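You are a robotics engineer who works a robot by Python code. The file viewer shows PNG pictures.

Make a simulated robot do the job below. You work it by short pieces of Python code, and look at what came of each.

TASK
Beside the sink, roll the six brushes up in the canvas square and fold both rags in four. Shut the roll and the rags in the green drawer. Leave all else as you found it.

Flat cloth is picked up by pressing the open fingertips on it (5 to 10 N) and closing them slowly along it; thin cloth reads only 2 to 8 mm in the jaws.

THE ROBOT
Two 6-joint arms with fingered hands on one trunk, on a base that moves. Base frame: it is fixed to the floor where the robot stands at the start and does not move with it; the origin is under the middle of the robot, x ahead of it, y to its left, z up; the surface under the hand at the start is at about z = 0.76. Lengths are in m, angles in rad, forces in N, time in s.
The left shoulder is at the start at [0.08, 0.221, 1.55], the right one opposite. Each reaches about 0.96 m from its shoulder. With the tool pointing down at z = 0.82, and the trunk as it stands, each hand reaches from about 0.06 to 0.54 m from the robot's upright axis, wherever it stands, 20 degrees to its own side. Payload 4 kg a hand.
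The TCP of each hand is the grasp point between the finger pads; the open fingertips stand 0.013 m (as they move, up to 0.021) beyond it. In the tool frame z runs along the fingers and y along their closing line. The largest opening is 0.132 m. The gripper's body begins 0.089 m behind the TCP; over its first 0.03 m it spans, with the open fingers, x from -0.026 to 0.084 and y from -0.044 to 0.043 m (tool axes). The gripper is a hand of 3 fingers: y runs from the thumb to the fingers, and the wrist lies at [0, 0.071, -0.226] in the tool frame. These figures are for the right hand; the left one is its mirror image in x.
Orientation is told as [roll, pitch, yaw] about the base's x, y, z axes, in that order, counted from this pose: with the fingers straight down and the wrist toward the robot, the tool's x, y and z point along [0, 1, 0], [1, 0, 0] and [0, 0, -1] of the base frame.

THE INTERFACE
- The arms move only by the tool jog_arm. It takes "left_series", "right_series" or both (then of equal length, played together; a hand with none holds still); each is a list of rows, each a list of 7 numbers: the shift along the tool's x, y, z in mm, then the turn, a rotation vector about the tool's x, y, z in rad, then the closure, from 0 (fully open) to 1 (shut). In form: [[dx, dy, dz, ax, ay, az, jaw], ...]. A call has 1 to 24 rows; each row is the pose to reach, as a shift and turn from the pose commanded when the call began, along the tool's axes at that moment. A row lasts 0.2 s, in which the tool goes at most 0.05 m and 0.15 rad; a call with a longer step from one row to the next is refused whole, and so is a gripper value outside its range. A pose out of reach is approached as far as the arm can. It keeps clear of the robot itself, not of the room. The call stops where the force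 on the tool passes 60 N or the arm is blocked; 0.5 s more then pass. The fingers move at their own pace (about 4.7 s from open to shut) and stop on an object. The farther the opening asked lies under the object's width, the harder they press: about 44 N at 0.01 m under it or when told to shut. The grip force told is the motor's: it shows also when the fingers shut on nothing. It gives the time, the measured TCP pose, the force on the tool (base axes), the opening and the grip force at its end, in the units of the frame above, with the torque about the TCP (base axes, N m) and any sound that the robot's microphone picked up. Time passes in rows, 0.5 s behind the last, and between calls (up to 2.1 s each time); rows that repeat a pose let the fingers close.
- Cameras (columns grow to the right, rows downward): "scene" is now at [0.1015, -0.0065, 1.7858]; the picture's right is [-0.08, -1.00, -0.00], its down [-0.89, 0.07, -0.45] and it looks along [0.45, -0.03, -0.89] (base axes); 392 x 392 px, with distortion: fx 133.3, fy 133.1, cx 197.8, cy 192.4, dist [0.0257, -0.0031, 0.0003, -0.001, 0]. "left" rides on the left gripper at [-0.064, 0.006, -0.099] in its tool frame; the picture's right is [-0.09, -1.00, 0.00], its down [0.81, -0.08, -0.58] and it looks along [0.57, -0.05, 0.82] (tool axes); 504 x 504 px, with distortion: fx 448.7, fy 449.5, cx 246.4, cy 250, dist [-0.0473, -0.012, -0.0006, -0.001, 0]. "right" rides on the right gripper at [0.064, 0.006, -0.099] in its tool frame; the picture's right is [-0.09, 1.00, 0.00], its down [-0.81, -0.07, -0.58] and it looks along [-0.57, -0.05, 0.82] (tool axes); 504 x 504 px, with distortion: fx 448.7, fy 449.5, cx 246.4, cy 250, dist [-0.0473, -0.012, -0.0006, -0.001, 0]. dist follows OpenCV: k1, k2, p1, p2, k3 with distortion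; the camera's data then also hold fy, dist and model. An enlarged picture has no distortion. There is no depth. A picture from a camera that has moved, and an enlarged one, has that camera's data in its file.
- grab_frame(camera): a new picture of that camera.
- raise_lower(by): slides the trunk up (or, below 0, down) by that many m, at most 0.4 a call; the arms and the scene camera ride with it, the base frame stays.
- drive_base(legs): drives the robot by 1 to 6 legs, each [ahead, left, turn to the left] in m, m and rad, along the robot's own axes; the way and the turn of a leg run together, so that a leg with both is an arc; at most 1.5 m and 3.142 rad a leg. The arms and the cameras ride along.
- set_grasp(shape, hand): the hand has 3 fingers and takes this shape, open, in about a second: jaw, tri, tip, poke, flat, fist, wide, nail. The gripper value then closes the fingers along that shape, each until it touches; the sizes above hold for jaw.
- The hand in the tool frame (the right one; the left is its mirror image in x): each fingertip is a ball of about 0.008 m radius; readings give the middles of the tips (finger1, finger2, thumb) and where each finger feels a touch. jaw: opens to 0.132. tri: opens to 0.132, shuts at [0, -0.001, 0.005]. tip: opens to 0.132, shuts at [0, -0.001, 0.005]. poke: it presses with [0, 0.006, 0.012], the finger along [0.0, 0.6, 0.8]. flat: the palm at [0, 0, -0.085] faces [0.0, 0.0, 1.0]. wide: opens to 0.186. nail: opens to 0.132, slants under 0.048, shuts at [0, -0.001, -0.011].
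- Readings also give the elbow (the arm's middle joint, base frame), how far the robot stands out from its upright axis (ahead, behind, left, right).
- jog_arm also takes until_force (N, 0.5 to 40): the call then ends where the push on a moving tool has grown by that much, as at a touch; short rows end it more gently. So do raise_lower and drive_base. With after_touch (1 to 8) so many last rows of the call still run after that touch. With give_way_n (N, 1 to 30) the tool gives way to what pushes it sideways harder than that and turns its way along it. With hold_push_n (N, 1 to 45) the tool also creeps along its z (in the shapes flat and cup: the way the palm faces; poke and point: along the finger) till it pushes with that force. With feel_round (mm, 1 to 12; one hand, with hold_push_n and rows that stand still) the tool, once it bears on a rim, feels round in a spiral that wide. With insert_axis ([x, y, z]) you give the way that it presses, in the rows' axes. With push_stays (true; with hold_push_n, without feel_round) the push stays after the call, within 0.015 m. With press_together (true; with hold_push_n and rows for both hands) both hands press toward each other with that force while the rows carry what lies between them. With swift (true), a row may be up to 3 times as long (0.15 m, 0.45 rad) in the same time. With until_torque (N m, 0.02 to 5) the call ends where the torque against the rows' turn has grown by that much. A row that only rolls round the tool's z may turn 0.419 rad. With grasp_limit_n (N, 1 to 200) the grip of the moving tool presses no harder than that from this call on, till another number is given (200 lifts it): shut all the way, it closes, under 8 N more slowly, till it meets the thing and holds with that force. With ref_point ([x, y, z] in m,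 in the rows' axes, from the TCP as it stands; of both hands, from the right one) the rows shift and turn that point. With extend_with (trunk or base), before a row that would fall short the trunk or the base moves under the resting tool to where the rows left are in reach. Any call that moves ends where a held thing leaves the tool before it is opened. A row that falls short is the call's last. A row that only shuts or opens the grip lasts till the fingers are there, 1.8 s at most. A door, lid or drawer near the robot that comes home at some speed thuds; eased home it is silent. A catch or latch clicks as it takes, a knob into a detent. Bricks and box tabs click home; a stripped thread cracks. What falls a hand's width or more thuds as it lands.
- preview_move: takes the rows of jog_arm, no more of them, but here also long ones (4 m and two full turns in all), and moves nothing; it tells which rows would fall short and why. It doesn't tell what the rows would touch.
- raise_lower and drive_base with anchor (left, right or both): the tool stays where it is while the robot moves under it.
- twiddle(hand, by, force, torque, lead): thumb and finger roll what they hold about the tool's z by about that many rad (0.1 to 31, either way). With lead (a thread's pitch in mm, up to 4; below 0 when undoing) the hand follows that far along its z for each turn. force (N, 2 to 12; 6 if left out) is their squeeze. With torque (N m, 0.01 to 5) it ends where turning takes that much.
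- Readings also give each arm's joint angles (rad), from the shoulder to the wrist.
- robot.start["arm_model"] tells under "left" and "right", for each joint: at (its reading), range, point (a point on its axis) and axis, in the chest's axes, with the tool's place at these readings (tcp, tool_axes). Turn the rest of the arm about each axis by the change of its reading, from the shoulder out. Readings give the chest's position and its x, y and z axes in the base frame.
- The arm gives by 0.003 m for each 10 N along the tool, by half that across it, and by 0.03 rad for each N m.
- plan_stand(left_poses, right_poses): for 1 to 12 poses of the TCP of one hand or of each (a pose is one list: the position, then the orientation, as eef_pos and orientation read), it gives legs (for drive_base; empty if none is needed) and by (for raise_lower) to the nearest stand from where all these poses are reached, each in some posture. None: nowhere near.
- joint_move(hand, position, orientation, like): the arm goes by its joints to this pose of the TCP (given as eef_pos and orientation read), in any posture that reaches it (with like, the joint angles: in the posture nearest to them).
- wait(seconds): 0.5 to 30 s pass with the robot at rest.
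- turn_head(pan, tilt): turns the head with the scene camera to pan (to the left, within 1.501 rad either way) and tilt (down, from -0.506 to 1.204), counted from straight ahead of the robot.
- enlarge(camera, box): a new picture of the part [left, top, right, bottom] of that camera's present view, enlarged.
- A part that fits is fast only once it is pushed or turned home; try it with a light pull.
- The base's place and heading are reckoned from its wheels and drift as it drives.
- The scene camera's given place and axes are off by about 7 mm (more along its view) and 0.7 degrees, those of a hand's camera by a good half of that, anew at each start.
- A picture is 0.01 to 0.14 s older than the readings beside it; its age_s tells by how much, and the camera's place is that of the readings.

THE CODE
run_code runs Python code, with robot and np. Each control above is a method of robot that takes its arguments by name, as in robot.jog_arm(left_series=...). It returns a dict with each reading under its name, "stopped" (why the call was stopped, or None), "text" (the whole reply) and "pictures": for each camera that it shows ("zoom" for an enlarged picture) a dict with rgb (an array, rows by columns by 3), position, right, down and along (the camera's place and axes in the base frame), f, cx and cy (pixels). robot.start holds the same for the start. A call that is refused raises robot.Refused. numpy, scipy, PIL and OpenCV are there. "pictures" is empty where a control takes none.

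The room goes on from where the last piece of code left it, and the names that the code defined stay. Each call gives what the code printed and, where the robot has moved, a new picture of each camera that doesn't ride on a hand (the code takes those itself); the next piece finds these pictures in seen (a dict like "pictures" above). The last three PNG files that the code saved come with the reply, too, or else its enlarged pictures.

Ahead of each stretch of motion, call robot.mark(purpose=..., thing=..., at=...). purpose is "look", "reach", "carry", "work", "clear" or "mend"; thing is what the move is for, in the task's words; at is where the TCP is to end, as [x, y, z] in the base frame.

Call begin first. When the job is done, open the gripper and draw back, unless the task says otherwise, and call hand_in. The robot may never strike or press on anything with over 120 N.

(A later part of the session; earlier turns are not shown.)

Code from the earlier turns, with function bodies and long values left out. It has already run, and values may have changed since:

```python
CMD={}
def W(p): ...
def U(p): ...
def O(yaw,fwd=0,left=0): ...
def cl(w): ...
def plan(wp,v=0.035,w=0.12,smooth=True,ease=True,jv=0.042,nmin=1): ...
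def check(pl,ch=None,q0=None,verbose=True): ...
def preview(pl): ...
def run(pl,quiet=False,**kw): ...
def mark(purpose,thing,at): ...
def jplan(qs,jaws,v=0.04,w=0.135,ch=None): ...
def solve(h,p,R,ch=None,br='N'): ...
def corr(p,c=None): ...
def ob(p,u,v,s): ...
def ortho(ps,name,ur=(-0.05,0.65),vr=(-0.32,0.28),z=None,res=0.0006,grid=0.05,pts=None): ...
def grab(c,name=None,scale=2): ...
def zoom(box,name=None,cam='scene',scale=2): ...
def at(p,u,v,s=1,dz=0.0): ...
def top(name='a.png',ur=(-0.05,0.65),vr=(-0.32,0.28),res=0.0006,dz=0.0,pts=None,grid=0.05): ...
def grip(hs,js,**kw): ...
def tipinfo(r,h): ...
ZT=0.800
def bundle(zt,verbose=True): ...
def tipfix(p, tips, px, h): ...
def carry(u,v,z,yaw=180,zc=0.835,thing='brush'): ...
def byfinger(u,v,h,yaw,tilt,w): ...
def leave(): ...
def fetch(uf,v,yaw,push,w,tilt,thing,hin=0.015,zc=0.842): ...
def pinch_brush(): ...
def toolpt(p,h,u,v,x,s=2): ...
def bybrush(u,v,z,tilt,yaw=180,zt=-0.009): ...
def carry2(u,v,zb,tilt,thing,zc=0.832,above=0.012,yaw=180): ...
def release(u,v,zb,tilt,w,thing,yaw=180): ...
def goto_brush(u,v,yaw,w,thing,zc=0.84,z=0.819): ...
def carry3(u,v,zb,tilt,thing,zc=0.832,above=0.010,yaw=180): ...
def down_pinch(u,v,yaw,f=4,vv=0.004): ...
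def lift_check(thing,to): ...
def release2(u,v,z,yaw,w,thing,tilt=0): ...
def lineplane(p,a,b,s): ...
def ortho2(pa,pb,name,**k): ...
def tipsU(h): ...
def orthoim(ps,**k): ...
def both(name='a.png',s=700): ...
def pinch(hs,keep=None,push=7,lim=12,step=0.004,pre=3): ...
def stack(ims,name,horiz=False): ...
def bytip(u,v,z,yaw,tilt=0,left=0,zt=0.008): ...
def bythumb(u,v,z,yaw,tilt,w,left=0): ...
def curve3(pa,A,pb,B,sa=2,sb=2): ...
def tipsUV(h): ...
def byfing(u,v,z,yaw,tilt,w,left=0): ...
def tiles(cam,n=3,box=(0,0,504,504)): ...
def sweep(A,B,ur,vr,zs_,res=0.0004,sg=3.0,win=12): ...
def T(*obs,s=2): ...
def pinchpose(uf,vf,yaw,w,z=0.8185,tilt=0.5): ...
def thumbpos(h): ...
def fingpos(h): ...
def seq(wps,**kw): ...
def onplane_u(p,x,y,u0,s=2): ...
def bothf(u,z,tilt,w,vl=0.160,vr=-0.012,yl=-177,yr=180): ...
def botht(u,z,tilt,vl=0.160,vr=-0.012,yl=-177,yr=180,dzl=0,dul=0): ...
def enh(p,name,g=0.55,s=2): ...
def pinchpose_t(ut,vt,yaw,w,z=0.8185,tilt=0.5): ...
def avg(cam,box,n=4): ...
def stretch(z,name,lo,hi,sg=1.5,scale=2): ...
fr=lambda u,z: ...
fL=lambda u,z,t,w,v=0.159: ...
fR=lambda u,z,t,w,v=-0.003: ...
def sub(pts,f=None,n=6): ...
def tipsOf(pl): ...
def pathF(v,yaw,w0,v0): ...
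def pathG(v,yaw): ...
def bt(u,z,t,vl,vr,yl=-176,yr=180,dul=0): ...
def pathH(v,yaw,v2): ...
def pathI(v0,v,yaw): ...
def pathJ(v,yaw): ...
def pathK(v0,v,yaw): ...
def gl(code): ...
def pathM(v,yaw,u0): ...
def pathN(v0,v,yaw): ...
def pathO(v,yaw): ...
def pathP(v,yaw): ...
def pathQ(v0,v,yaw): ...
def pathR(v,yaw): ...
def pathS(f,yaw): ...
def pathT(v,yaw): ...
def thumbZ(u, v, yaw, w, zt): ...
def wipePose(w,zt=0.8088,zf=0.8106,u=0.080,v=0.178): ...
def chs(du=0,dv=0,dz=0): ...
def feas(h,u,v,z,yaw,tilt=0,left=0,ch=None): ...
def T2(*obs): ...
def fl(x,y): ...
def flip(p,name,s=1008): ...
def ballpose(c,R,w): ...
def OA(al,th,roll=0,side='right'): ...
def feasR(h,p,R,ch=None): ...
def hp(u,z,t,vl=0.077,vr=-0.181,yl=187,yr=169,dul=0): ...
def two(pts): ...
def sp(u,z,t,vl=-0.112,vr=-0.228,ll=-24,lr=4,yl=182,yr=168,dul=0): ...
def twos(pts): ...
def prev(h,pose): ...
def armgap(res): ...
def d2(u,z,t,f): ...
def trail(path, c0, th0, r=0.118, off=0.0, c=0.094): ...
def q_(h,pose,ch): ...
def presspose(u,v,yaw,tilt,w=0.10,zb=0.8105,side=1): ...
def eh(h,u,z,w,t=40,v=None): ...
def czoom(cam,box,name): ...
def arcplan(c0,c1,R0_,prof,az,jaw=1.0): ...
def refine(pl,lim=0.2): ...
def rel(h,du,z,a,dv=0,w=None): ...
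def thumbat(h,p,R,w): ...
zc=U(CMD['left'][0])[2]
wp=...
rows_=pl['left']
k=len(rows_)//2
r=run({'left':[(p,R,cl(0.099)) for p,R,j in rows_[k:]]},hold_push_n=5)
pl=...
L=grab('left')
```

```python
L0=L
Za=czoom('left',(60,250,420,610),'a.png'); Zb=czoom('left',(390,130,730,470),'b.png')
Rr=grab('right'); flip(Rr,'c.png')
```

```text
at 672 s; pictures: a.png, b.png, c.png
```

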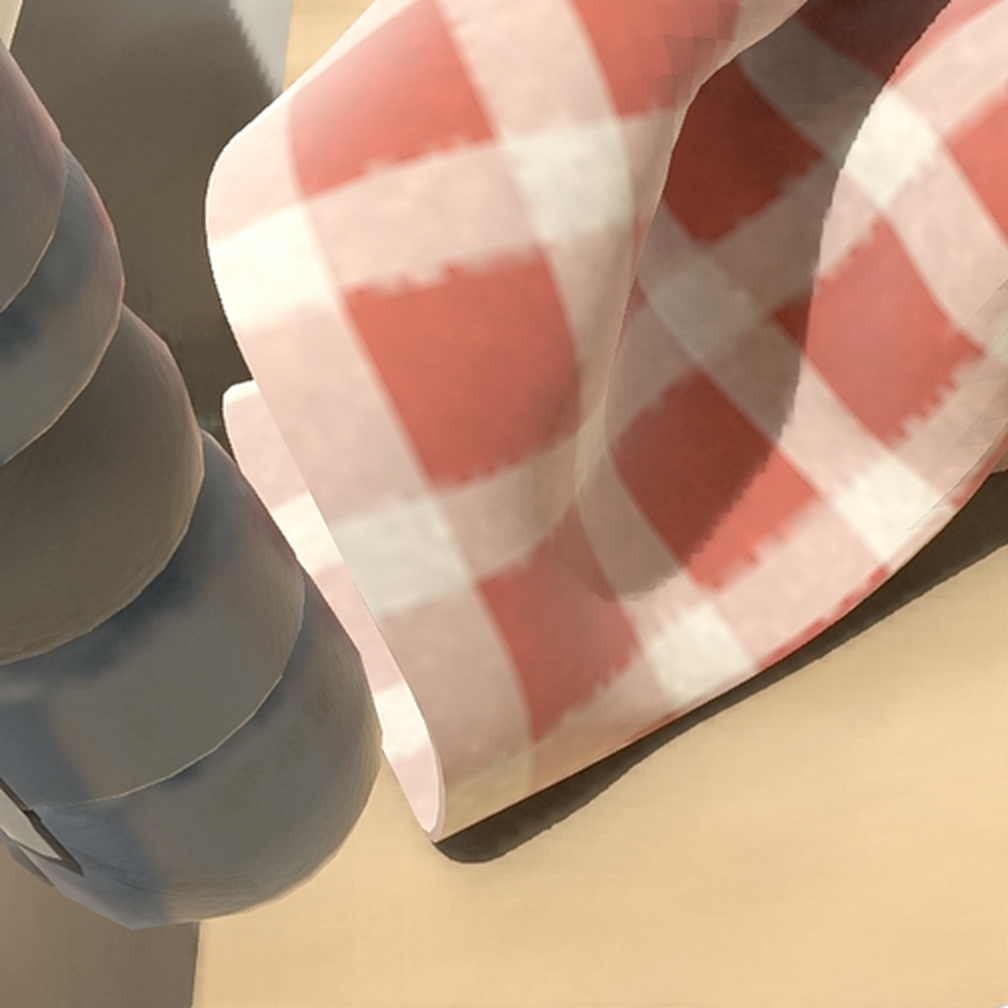

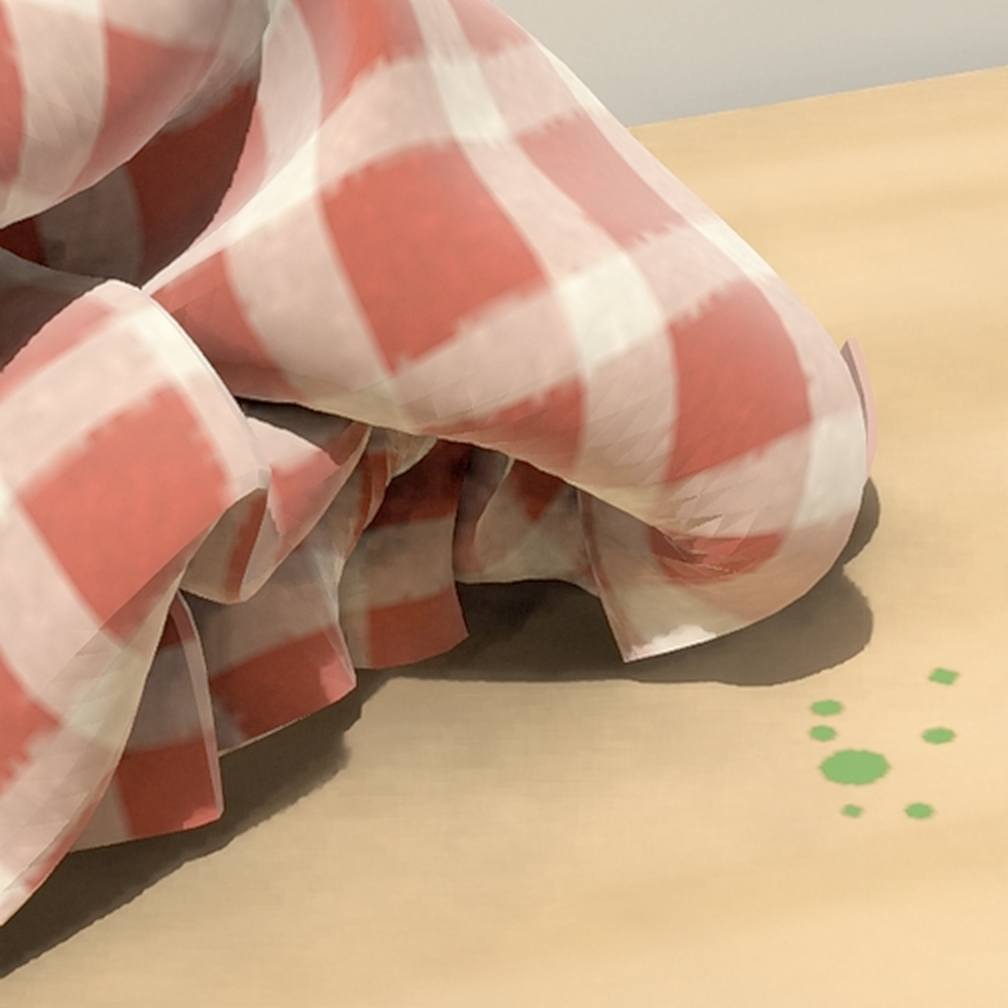

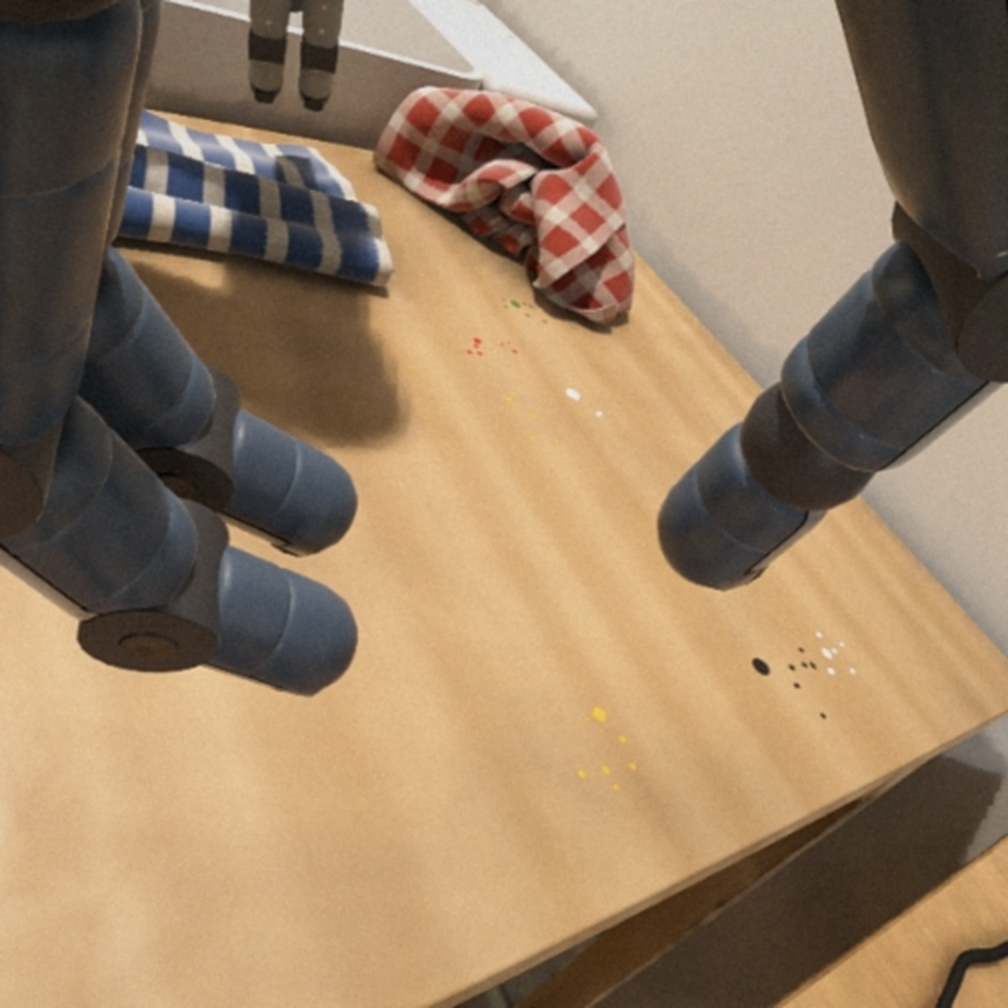

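```python
Zr=czoom('right',(360,60,650,350),'a.png'); Zl=czoom('left',(110,40,710,640),'b.png')
```

```text
at 672 s; pictures: a.png, b.png
```

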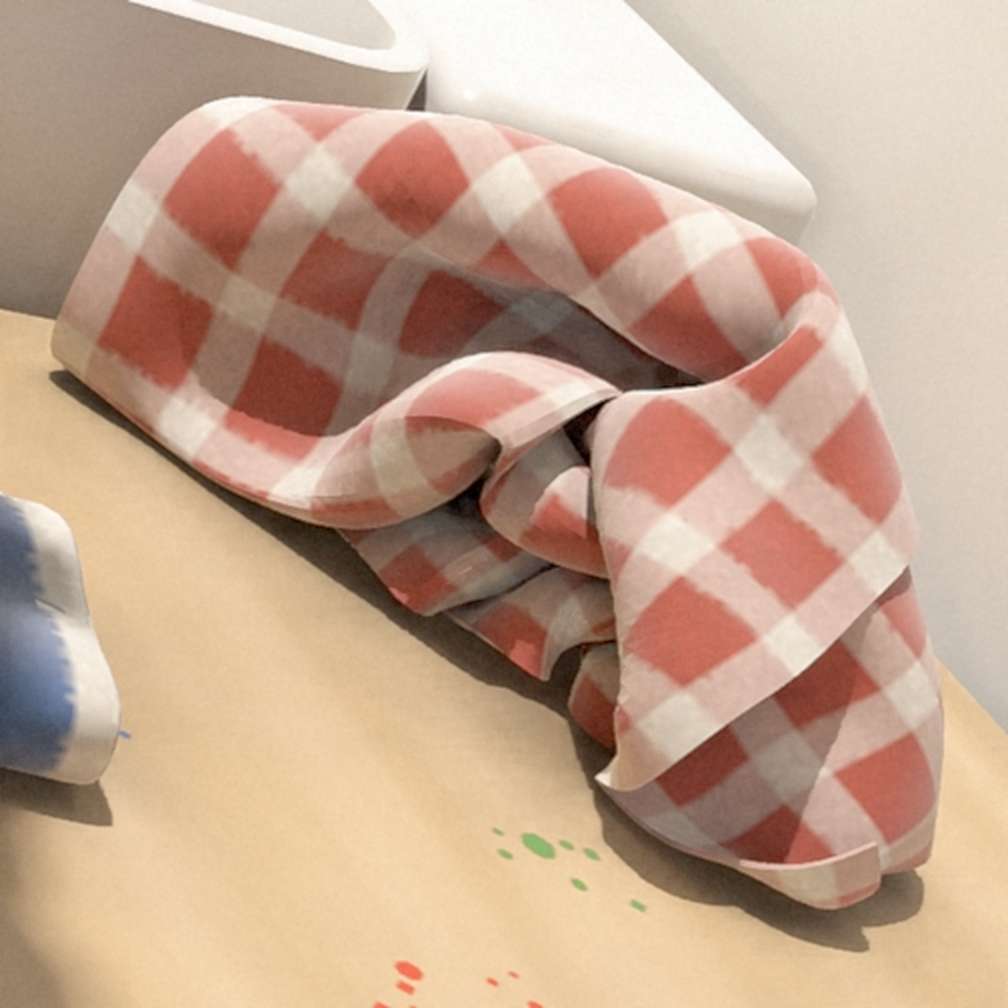

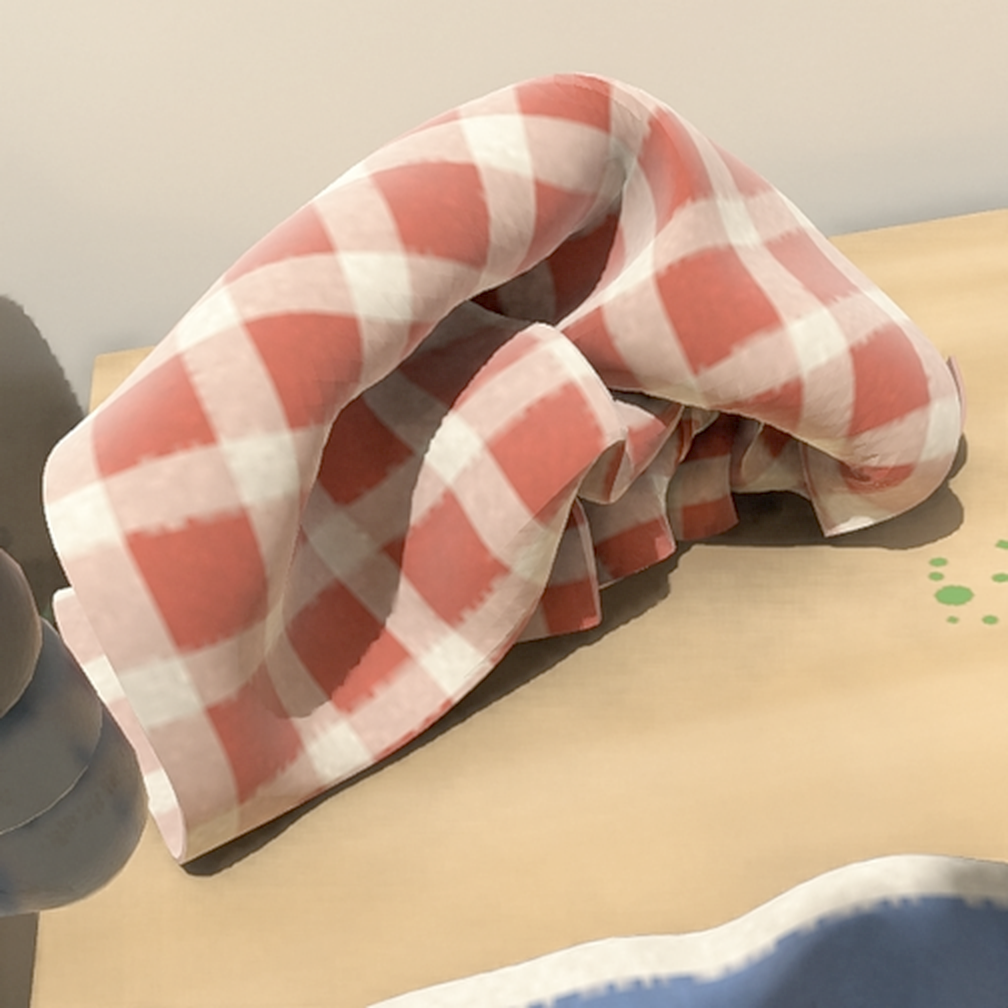

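```python
print(Zl['rgb'].shape,Zr['rgb'].shape)
for a,b in [((183,860),(55,355)),((160,685),(132,210)),((85,515),(228,113)),((255,465),(322,180)),((200,318),(405,115)),((378,285),(507,192)),((495,145),(708,238)),((335,750),(186,425)),((818,350),(672,552)),((737,222),(768,452)),((828,535),(597,777)),((950,358),(878,845)),((545,325),(612,395))]:
    print(a,T2((Zl,*fl(*a),2),(Zr,*fl(*b),2)))
```

```text
(504, 504, 3) (504, 504, 3)
(183, 860) (array([0.3929, 0.213 , 0.8083]), [[-0.1, -1.7], [-1.3, 0.8]])
(160, 685) (array([0.3942, 0.2064, 0.8433]), [[-0.5, -2.8], [-1.9, 1.4]])
(85, 515) (array([0.4101, 0.2113, 0.8645]), [[-1.1, -4.5], [-2.7, 2.6]])
(255, 465) (array([0.4177, 0.1858, 0.865 ]), [[-0.1, -0.7], [-0.6, 0.5]])
(200, 318) (array([0.4328, 0.1892, 0.8811]), [[-1.8, -6.5], [-3.6, 4.3]])
(378, 285) (array([0.4402, 0.1614, 0.8805]), [[-0.2, -0.9], [-0.7, 0.7]])
(495, 145) (array([0.4683, 0.1366, 0.8902]), [[0.1, 0.7], [0.2, -0.4]])
(335, 750) (array([0.4091, 0.1855, 0.8119]), [[-0.2, -1.4], [-1.2, 0.8]])
(818, 350) (array([0.4472, 0.0845, 0.8528]), [[0.1, 1.0], [0.5, -0.5]])
(737, 222) (array([0.4666, 0.0942, 0.8707]), [[0.1, 0.7], [0.3, -0.4]])
(828, 535) (array([0.4525, 0.0804, 0.8074]), [[0.0, 0.0], [-0.2, 0.1]])
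(950, 358) (array([0.4877, 0.0408, 0.8238]), [[0.1, 0.9], [0.6, -0.6]])
(545, 325) (array([0.4605, 0.1329, 0.8591]), [[-0.2, -1.4], [-1.1, 1.1]])
at 672 s; pictures: none, as the robot has not moved
```

```python
Rg=O(208,10)
mark('reach','red rag',W([0.431,0.195,0.86]))
pl=plan({'left':[(W([0.37,0.175,0.935]),O(228,12),cl(0.09)),ballpose([0.424,0.194,0.905],Rg,0.088)]},v=0.028,w=0.12); res=check(pl); print(preview(pl)['text'][:30])
run(pl)
L=grab('left'); flip(L,'a.png'); Zr=czoom('right',(330,0,650,320),'b.png')
```

```text
left 8 rows; maxerr 0.0000 bad [] maxdq 0.11 minmargin 0.37 qend [-0.1   0.51  0.    1.31 -0.44 -1.08 -2.46] elbow zmin 1.03
every row is in reach
left fingertips at the last pose, as now bent (base frame): [[0.672, 0.124, 0.894], [0.686, 0.104, 0.897], [0.768, 0.178, 0.914]]
every row is in reach
left fin
left joints allow a turn about the tool's z of: [0.349, -5.585]
left uvz [0.4229 0.1943 0.9084] rpy [   5.1    8.9 -151.7] F [0.1, 0.8, -0.1] w 0.088 g 0.1 q [-0.099, 0.499, 0.0, 1.333, -0.429, -1.082, -2.464]
t 674.0 stopped None chest [0.0202, -0.1381, 1.3797]
at 674 s; pictures: scene, a.png, b.png
```

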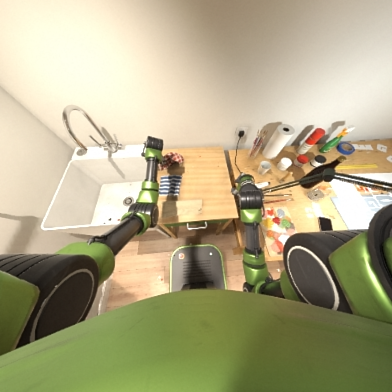

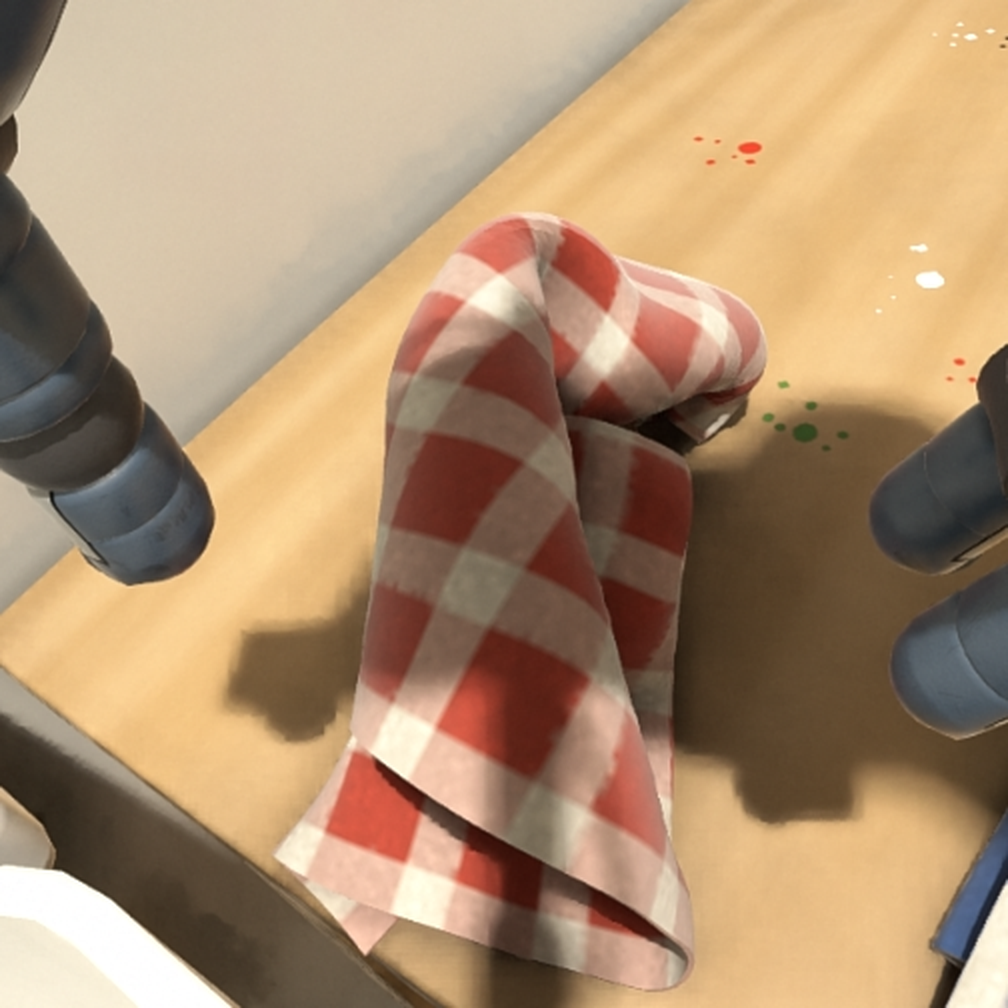

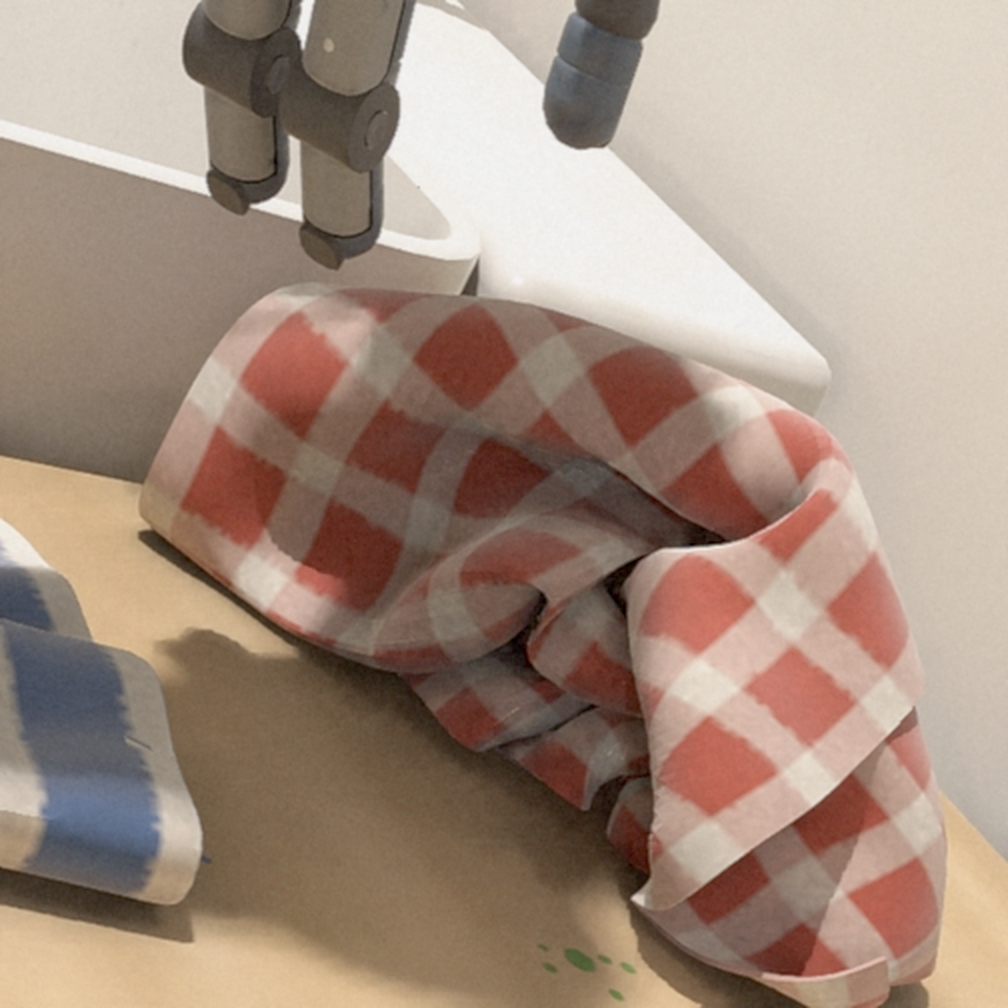

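```python
pl=plan({'left':[ballpose([0.429,0.195,0.868],Rg,0.086),ballpose([0.429,0.195,0.852],Rg,0.07)]},v=0.018); run(pl,quiet=True)
r=grip('left',[1.0,1.0,1.0],grasp_limit_n=14); tipinfo(r,'left')
L=grab('left'); flip(L,'a.png')
```

```text
left joints allow a turn about the tool's z of: [0.349, -1.571]
left joints allow a turn about the tool's z of: [0.349, -1.571]
left uvz [0.4275 0.1948 0.8552] rpy [   5.2    8.9 -151.6] F [0.5, 0.2, 0.1] w 0.0 g 14.1 q [-0.098, 0.501, 0.0, 1.176, -0.473, -0.941, -2.382]
t 679.9 stopped None chest [0.0202, -0.1381, 1.3797]
left tips z-ZT [0.0478, 0.0491, 0.0505] tool [[-0.0126, 0.0036, 0.0058], [0.0117, 0.0047, 0.0065], [-0.0002, -0.0066, 0.0058]] touch None meanF [0.51, 0.4, 0.1]
at 680 s; pictures: scene, a.png
```

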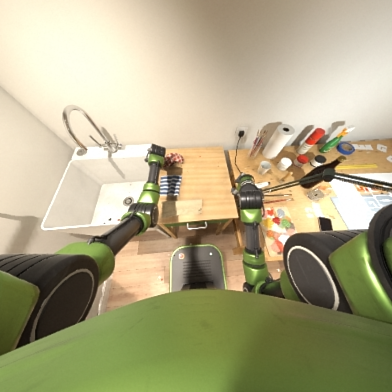

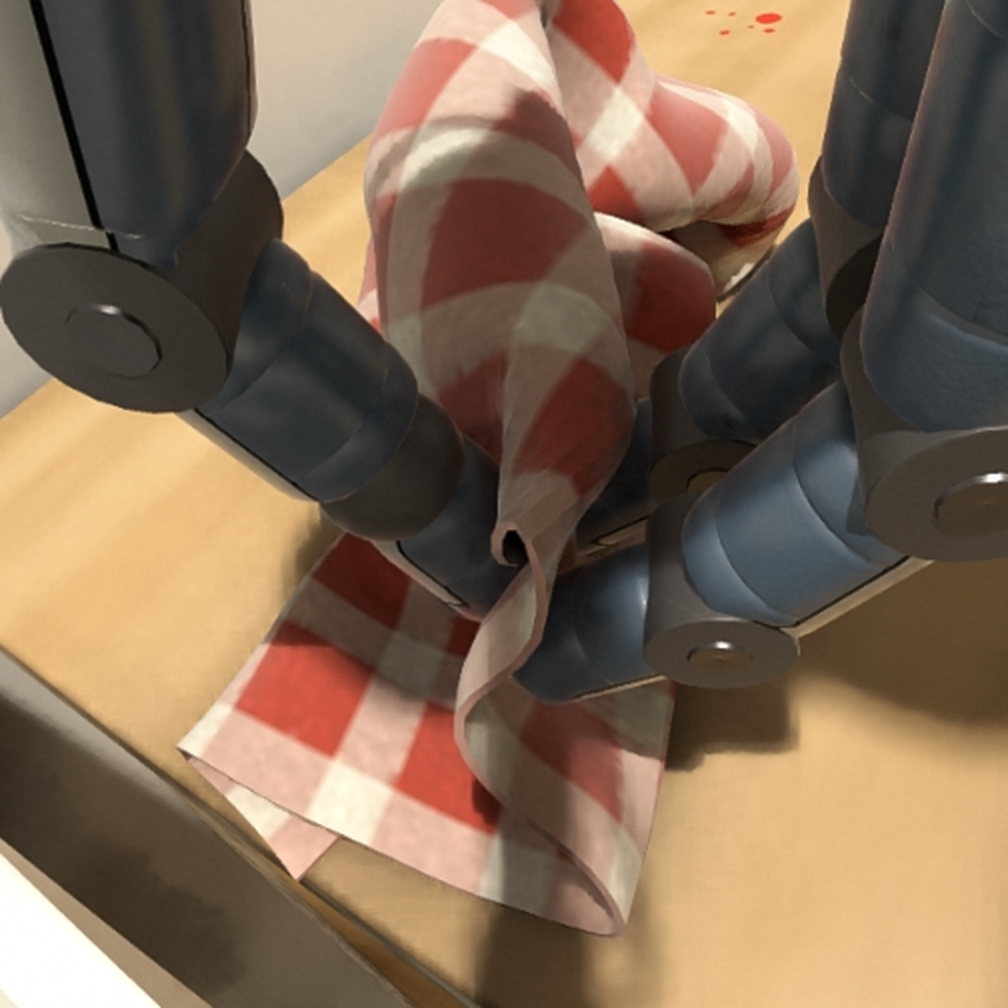

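```python
Sc=grab('scene'); Zs=zoom([235,145,365,215],'a.png',scale=3)
print(Zs['rgb'].shape)
```

```text
(392, 392, 3)
at 680 s; pictures: a.png
```

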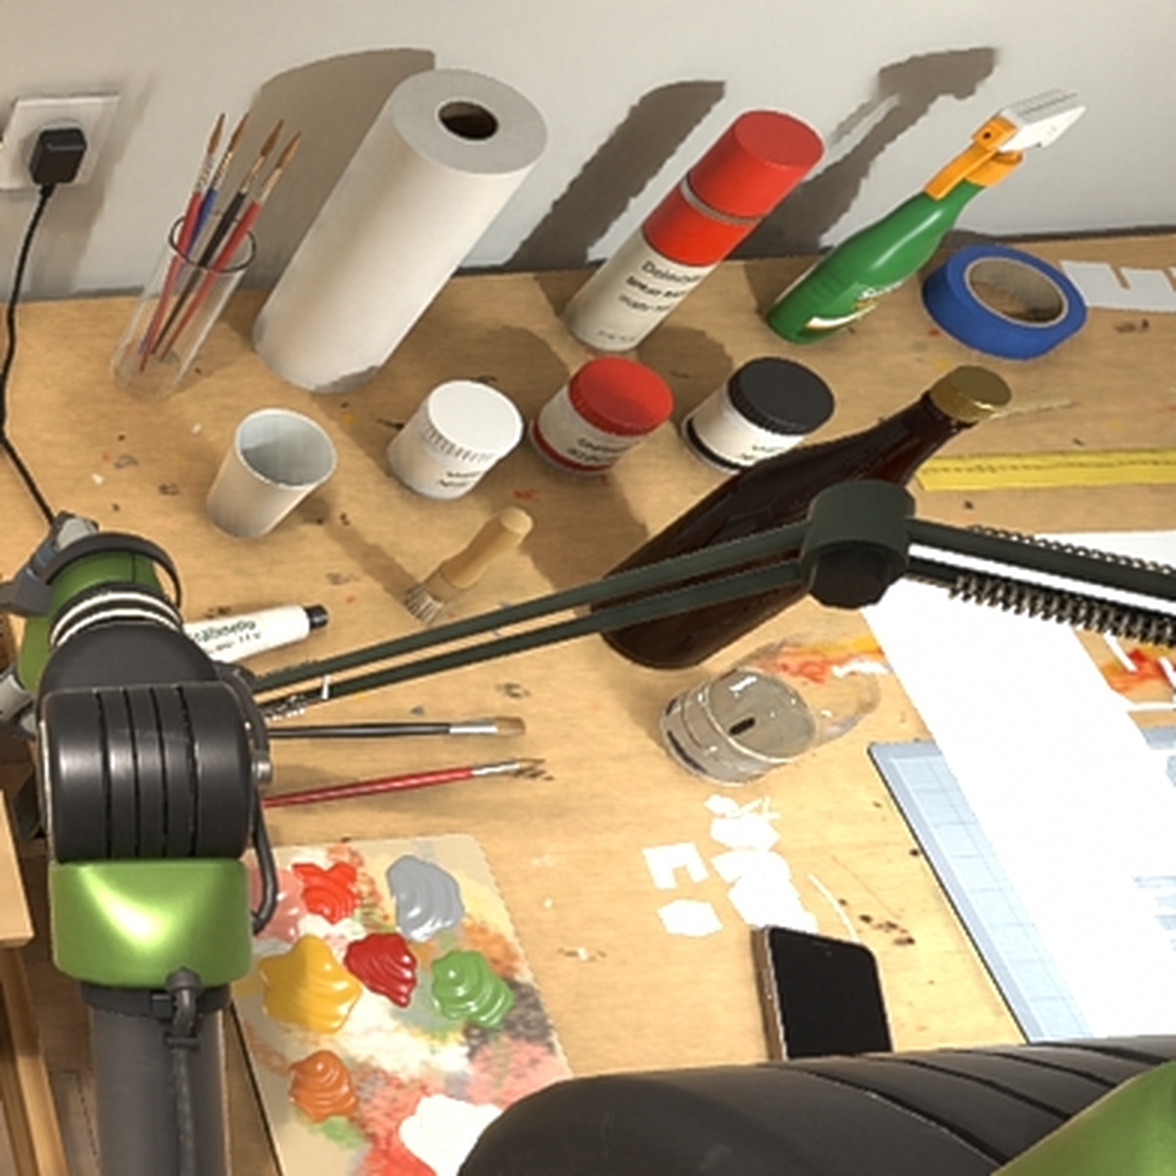

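```python
print(Zs['f'],U(Zs['position']))
for z in (0.95,1.0,1.05,1.1,1.15,1.2):
    P=at(Zs,858,545,3,z-ZT); d=np.linalg.norm(W(P)-Zs['position']); print(np.round(P,3),'diam',round(105/3/Zs['f']*d,3),'len',round(np.linalg.norm(P-[0.115,-0.335,0.83]),3))
```

```text
416.1 [-0.21203454 -0.00654238  1.6157    ]
[ 0.181 -0.803  0.95 ] diam 0.093 len 0.488
[ 0.152 -0.742  1.   ] diam 0.086 len 0.443
[ 0.123 -0.681  1.05 ] diam 0.079 len 0.41
[ 0.095 -0.621  1.1  ] diam 0.072 len 0.394
[ 0.066 -0.56   1.15 ] diam 0.065 len 0.394
[ 0.037 -0.499  1.2  ] diam 0.058 len 0.412
at 680 s; pictures: none, as the robot has not moved
```

```python
wp={'left':[(W([0.435,0.185,0.95]),O(206,12),1.0),(W([0.43,0.12,1.10]),O(198,18),1.0),(W([0.385,0.035,1.185]),O(190,23),1.0),(W([0.345,0.0,1.205]),O(188,24),1.0)],
    'right':[(W([0.17,-0.24,0.975]),O(158,27,5),cl(0.045)),(W([0.2,-0.22,0.985]),O(160,24,18),cl(0.045)),(W([0.235,-0.195,0.99]),O(162,18,35),cl(0.045)),(W([0.255,-0.175,0.99]),OA(72,48),cl(0.045))]}
pl=plan(wp,v=0.028,w=0.11); res=check(pl); print(armgap(res)); tx=preview(pl)['text']; print(tx[:30])
print('R wrist/elbow',np.round(U(res['right'][-1][4]),3),np.round(U(res['right'][-1][3]),3))
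if tx.startswith('every'):
    mark('work','red rag: lift it to hang open',wp['left'][-1][0])
    run(pl)
    Rr=grab('right'); flip(Rr,'a.png'); L=grab('left'); flip(L,'c.png'); Z=zoom([150,100,250,200],'b.png')
```

```text
left 17 rows; maxerr 0.0002 bad [] maxdq 0.07 minmargin 0.23 qend [-0.5   0.68  0.    1.9  -0.53 -1.55 -2.77] elbow zmin 1.07
right 17 rows; maxerr 0.0001 bad [] maxdq 0.08 minmargin 0.15 qend [ 0.24  0.07  0.    2.01  0.59 -1.21 -2.7 ] elbow zmin 1.00
min wrist dist 0.391
0.328
every row is in reach
left fingertips at the last pose, as now bent (base frame): [[0.662, -0.045, 1.197], [0.668, -0.069, 1.197], [0.674, -0.054, 1.202]]
right fingertips at the last pose, as now bent (base frame): [[0.572, -0.241, 0.977], [0.575, -0.225, 0.995], [0.634, -0.245, 0.987]]
every row is in reach
left fin
R wrist/elbow [ 0.136 -0.313  1.141] [-0.172 -0.236  1.009]
left joints allow a turn about the tool's z of: [0.175, -1.047] | right joints allow a turn about the tool's z of: [1.222, -0.175]
left uvz [ 3.4260e-01 -1.0000e-04  1.2041e+00] rpy [   3.6   24.1 -171.4] F [1.5, 1.5, -0.8] w 0.0 g 14.4 q [-0.499, 0.67, 0.0, 1.927, -0.534, -1.557, -2.779]
right uvz [ 0.2557 -0.1772  0.9897] rpy [-48.3  -0.2 161.7] F [-1.5, 3.5, -1.5] w 0.0448 g 0.0 q [0.241, 0.061, 0.0, 2.019, 0.592, -1.216, -2.693]
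t 684.2 stopped None chest [0.021, -0.1391, 1.3797]
at 686 s; pictures: scene, a.png, c.png, b.png
```

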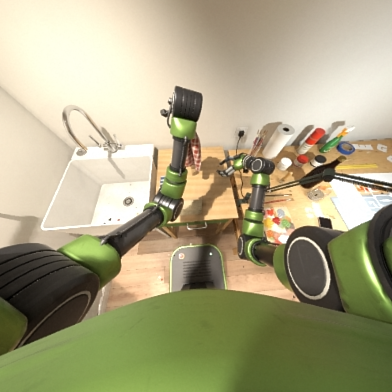

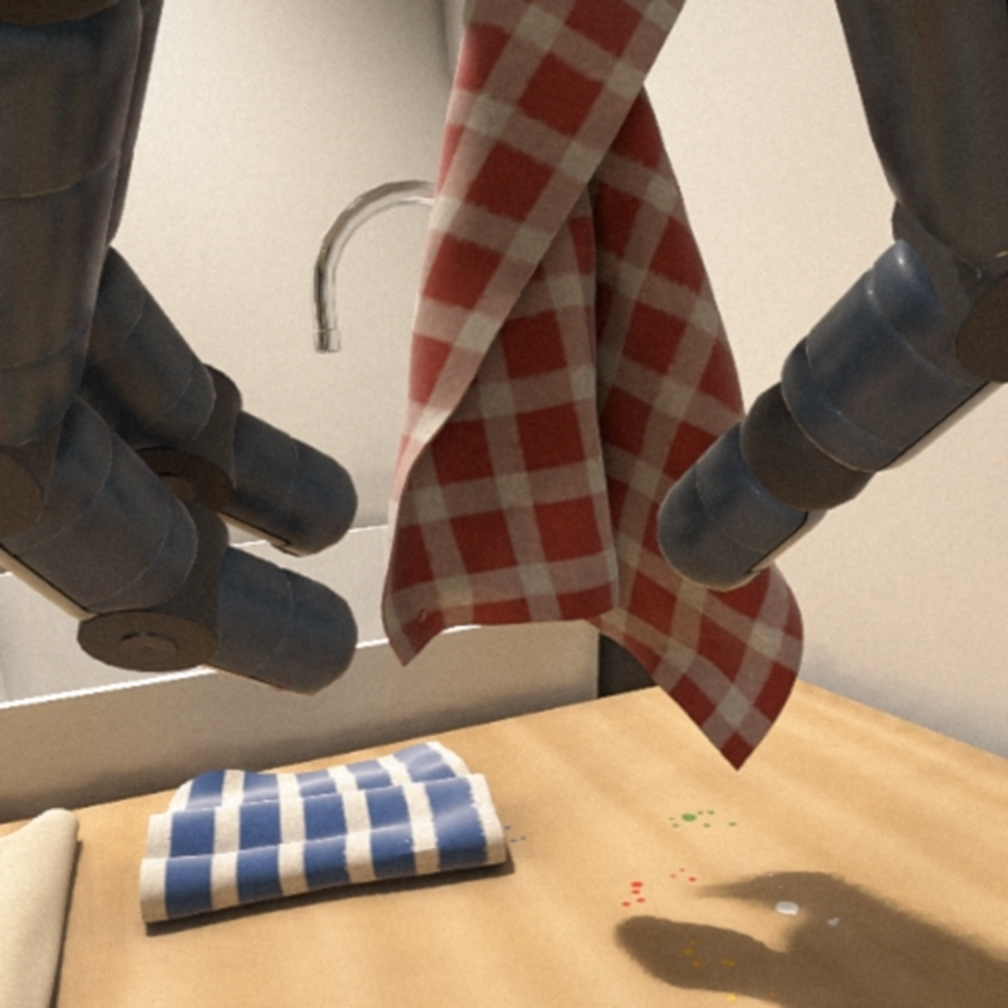

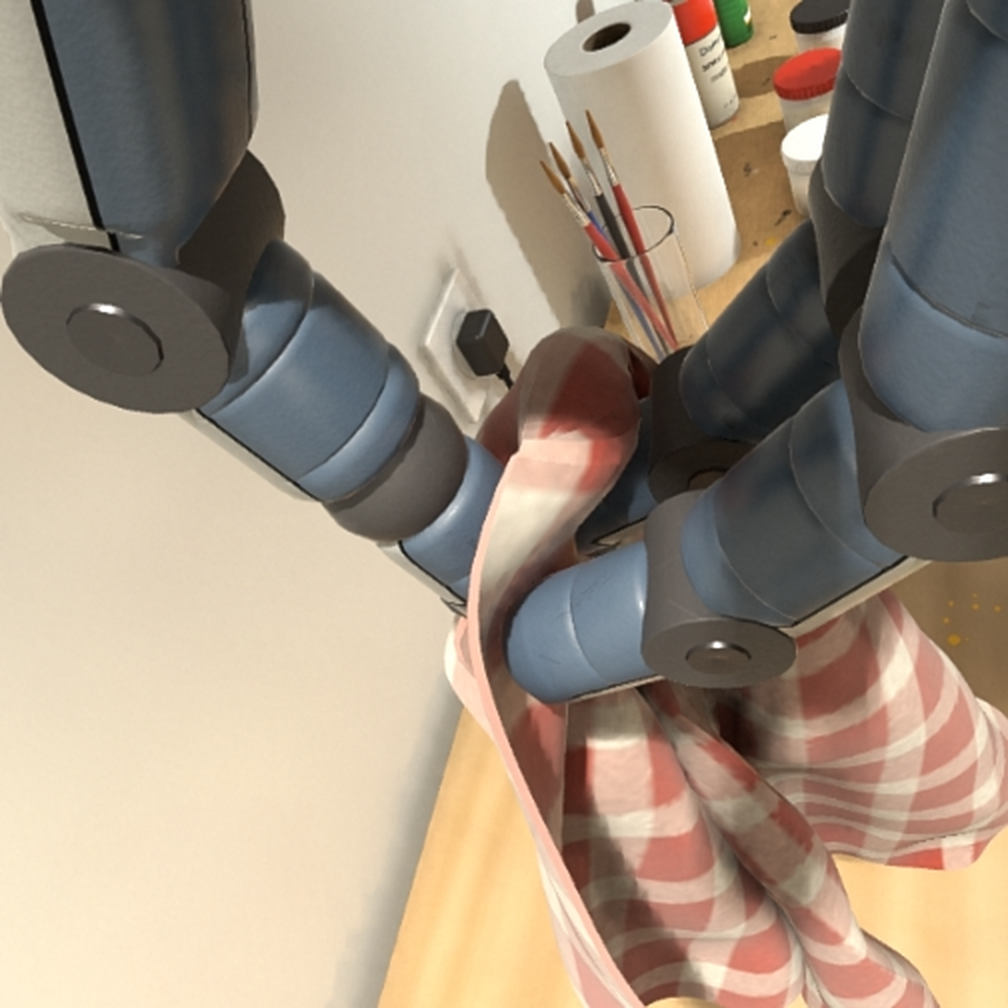

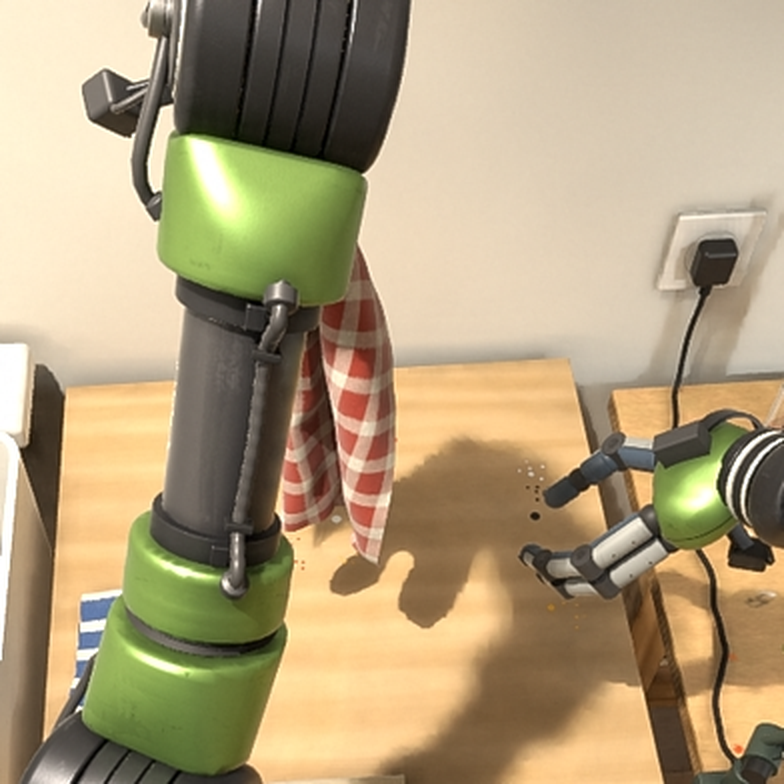

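```python
Zr=czoom('right',(330,400,650,720),'a.png'); Z2=zoom([182,148,212,178],'b.png')
print(T2((Rr,*fl(405,665),2),(Z,378,562,2)))
print(T2((Rr,*fl(738,770),2),(L,*fl(1000,720),2)))
```

```text
(array([ 0.272 , -0.0486,  0.9364]), [[-2.3, 2.2], [-0.0, 1.2]])
(array([ 0.3065, -0.1227,  0.9173]), [[44.8, -10.4], [24.5, 14.6]])
at 688 s; pictures: a.png, b.png
```

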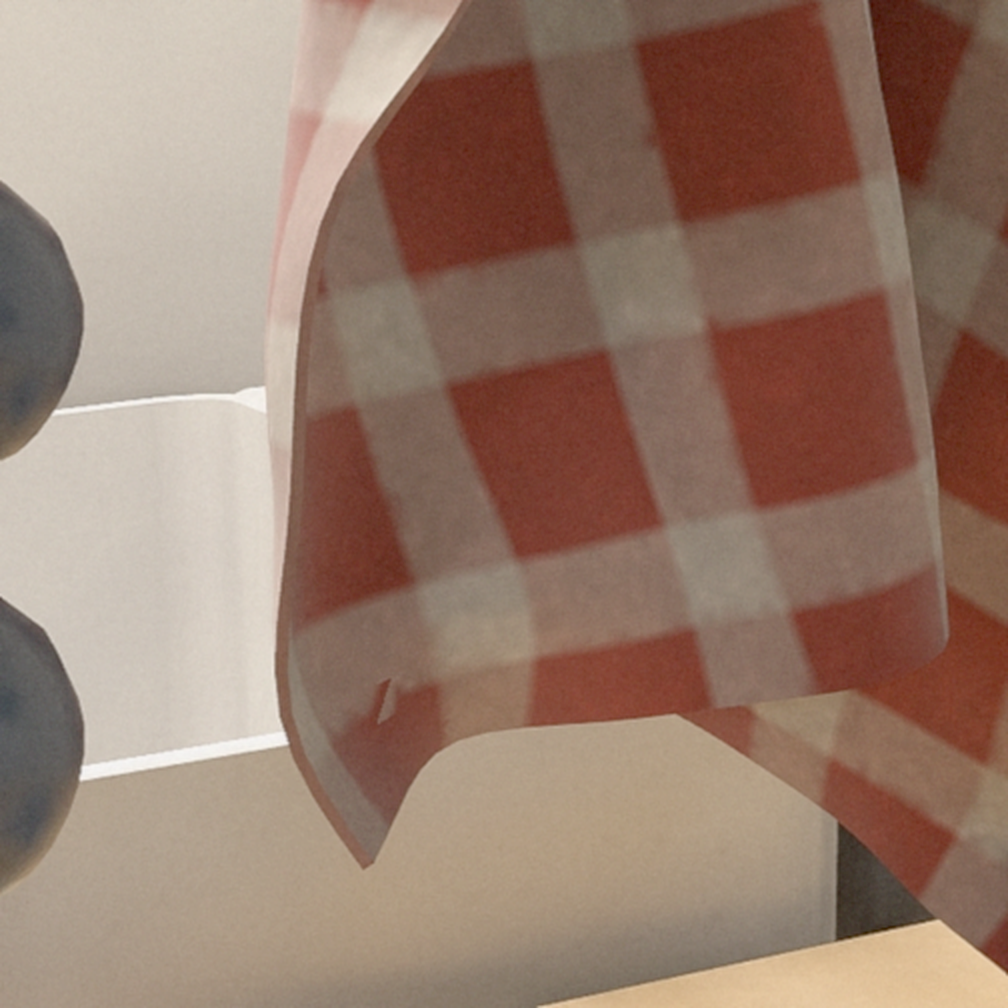

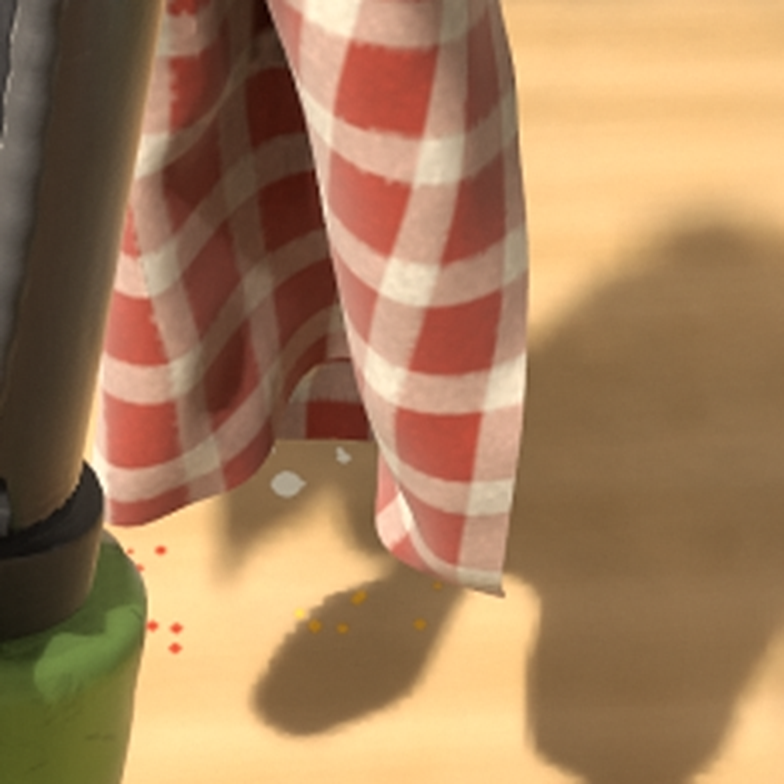

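```python
print(T2((Zr,*fl(368,868),2),(Z2,503,595,2)))
curve3(Zr,[fl(280,700),fl(290,530),fl(310,290),fl(345,180)],Z2,[(503,595),(507,540),(512,490),(522,380),(526,265),(522,135)])
curve3(Zr,[fl(400,815),fl(430,760),fl(470,737),fl(530,727)],Z2,[(503,595),(460,585),(420,570),(385,548),(375,510),(378,450)])
print(T2((Zr,*fl(480,610),2),(Z2,395,520,2)))
```

```text
(array([ 0.2788, -0.0676,  0.9373]), [[-7.6, 7.3], [-0.1, 3.9]])
(727, 307) [([0.271, -0.0665, 0.952], [503.0, 593.0], np.float64(0.2))]
(717, 477) [([0.273, -0.0671, 0.9665], [506.0, 547.0], np.float64(0.4))]
(697, 717) [([0.2762, -0.0682, 0.9868], [513.0, 480.0], np.float64(0.4))]
(662, 827) [([0.2799, -0.0691, 0.9959], [517.0, 440.0], np.float64(0.6))]
(607, 192) [([0.2827, -0.0609, 0.9384], [473.0, 588.0], np.float64(0.2))]
(577, 247) [([0.2906, -0.0465, 0.9389], [409.0, 563.0], np.float64(0.2))]
(537, 270) [([0.2967, -0.0411, 0.939], [384.0, 543.0], np.float64(0.3))]
(477, 280) [([0.3033, -0.0402, 0.9387], [378.0, 522.0], np.float64(0.2))]
(array([ 0.2963, -0.0439,  0.951 ]), [[6.7, -6.0], [0.2, -3.8]])
at 688 s; pictures: none, as the robot has not moved
```

```python
Zr=czoom('right',(330,400,650,720),'a.png'); Z2=zoom([182,148,212,178],'b.png')
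```

```text
at 688 s; pictures: a.png, b.png
```

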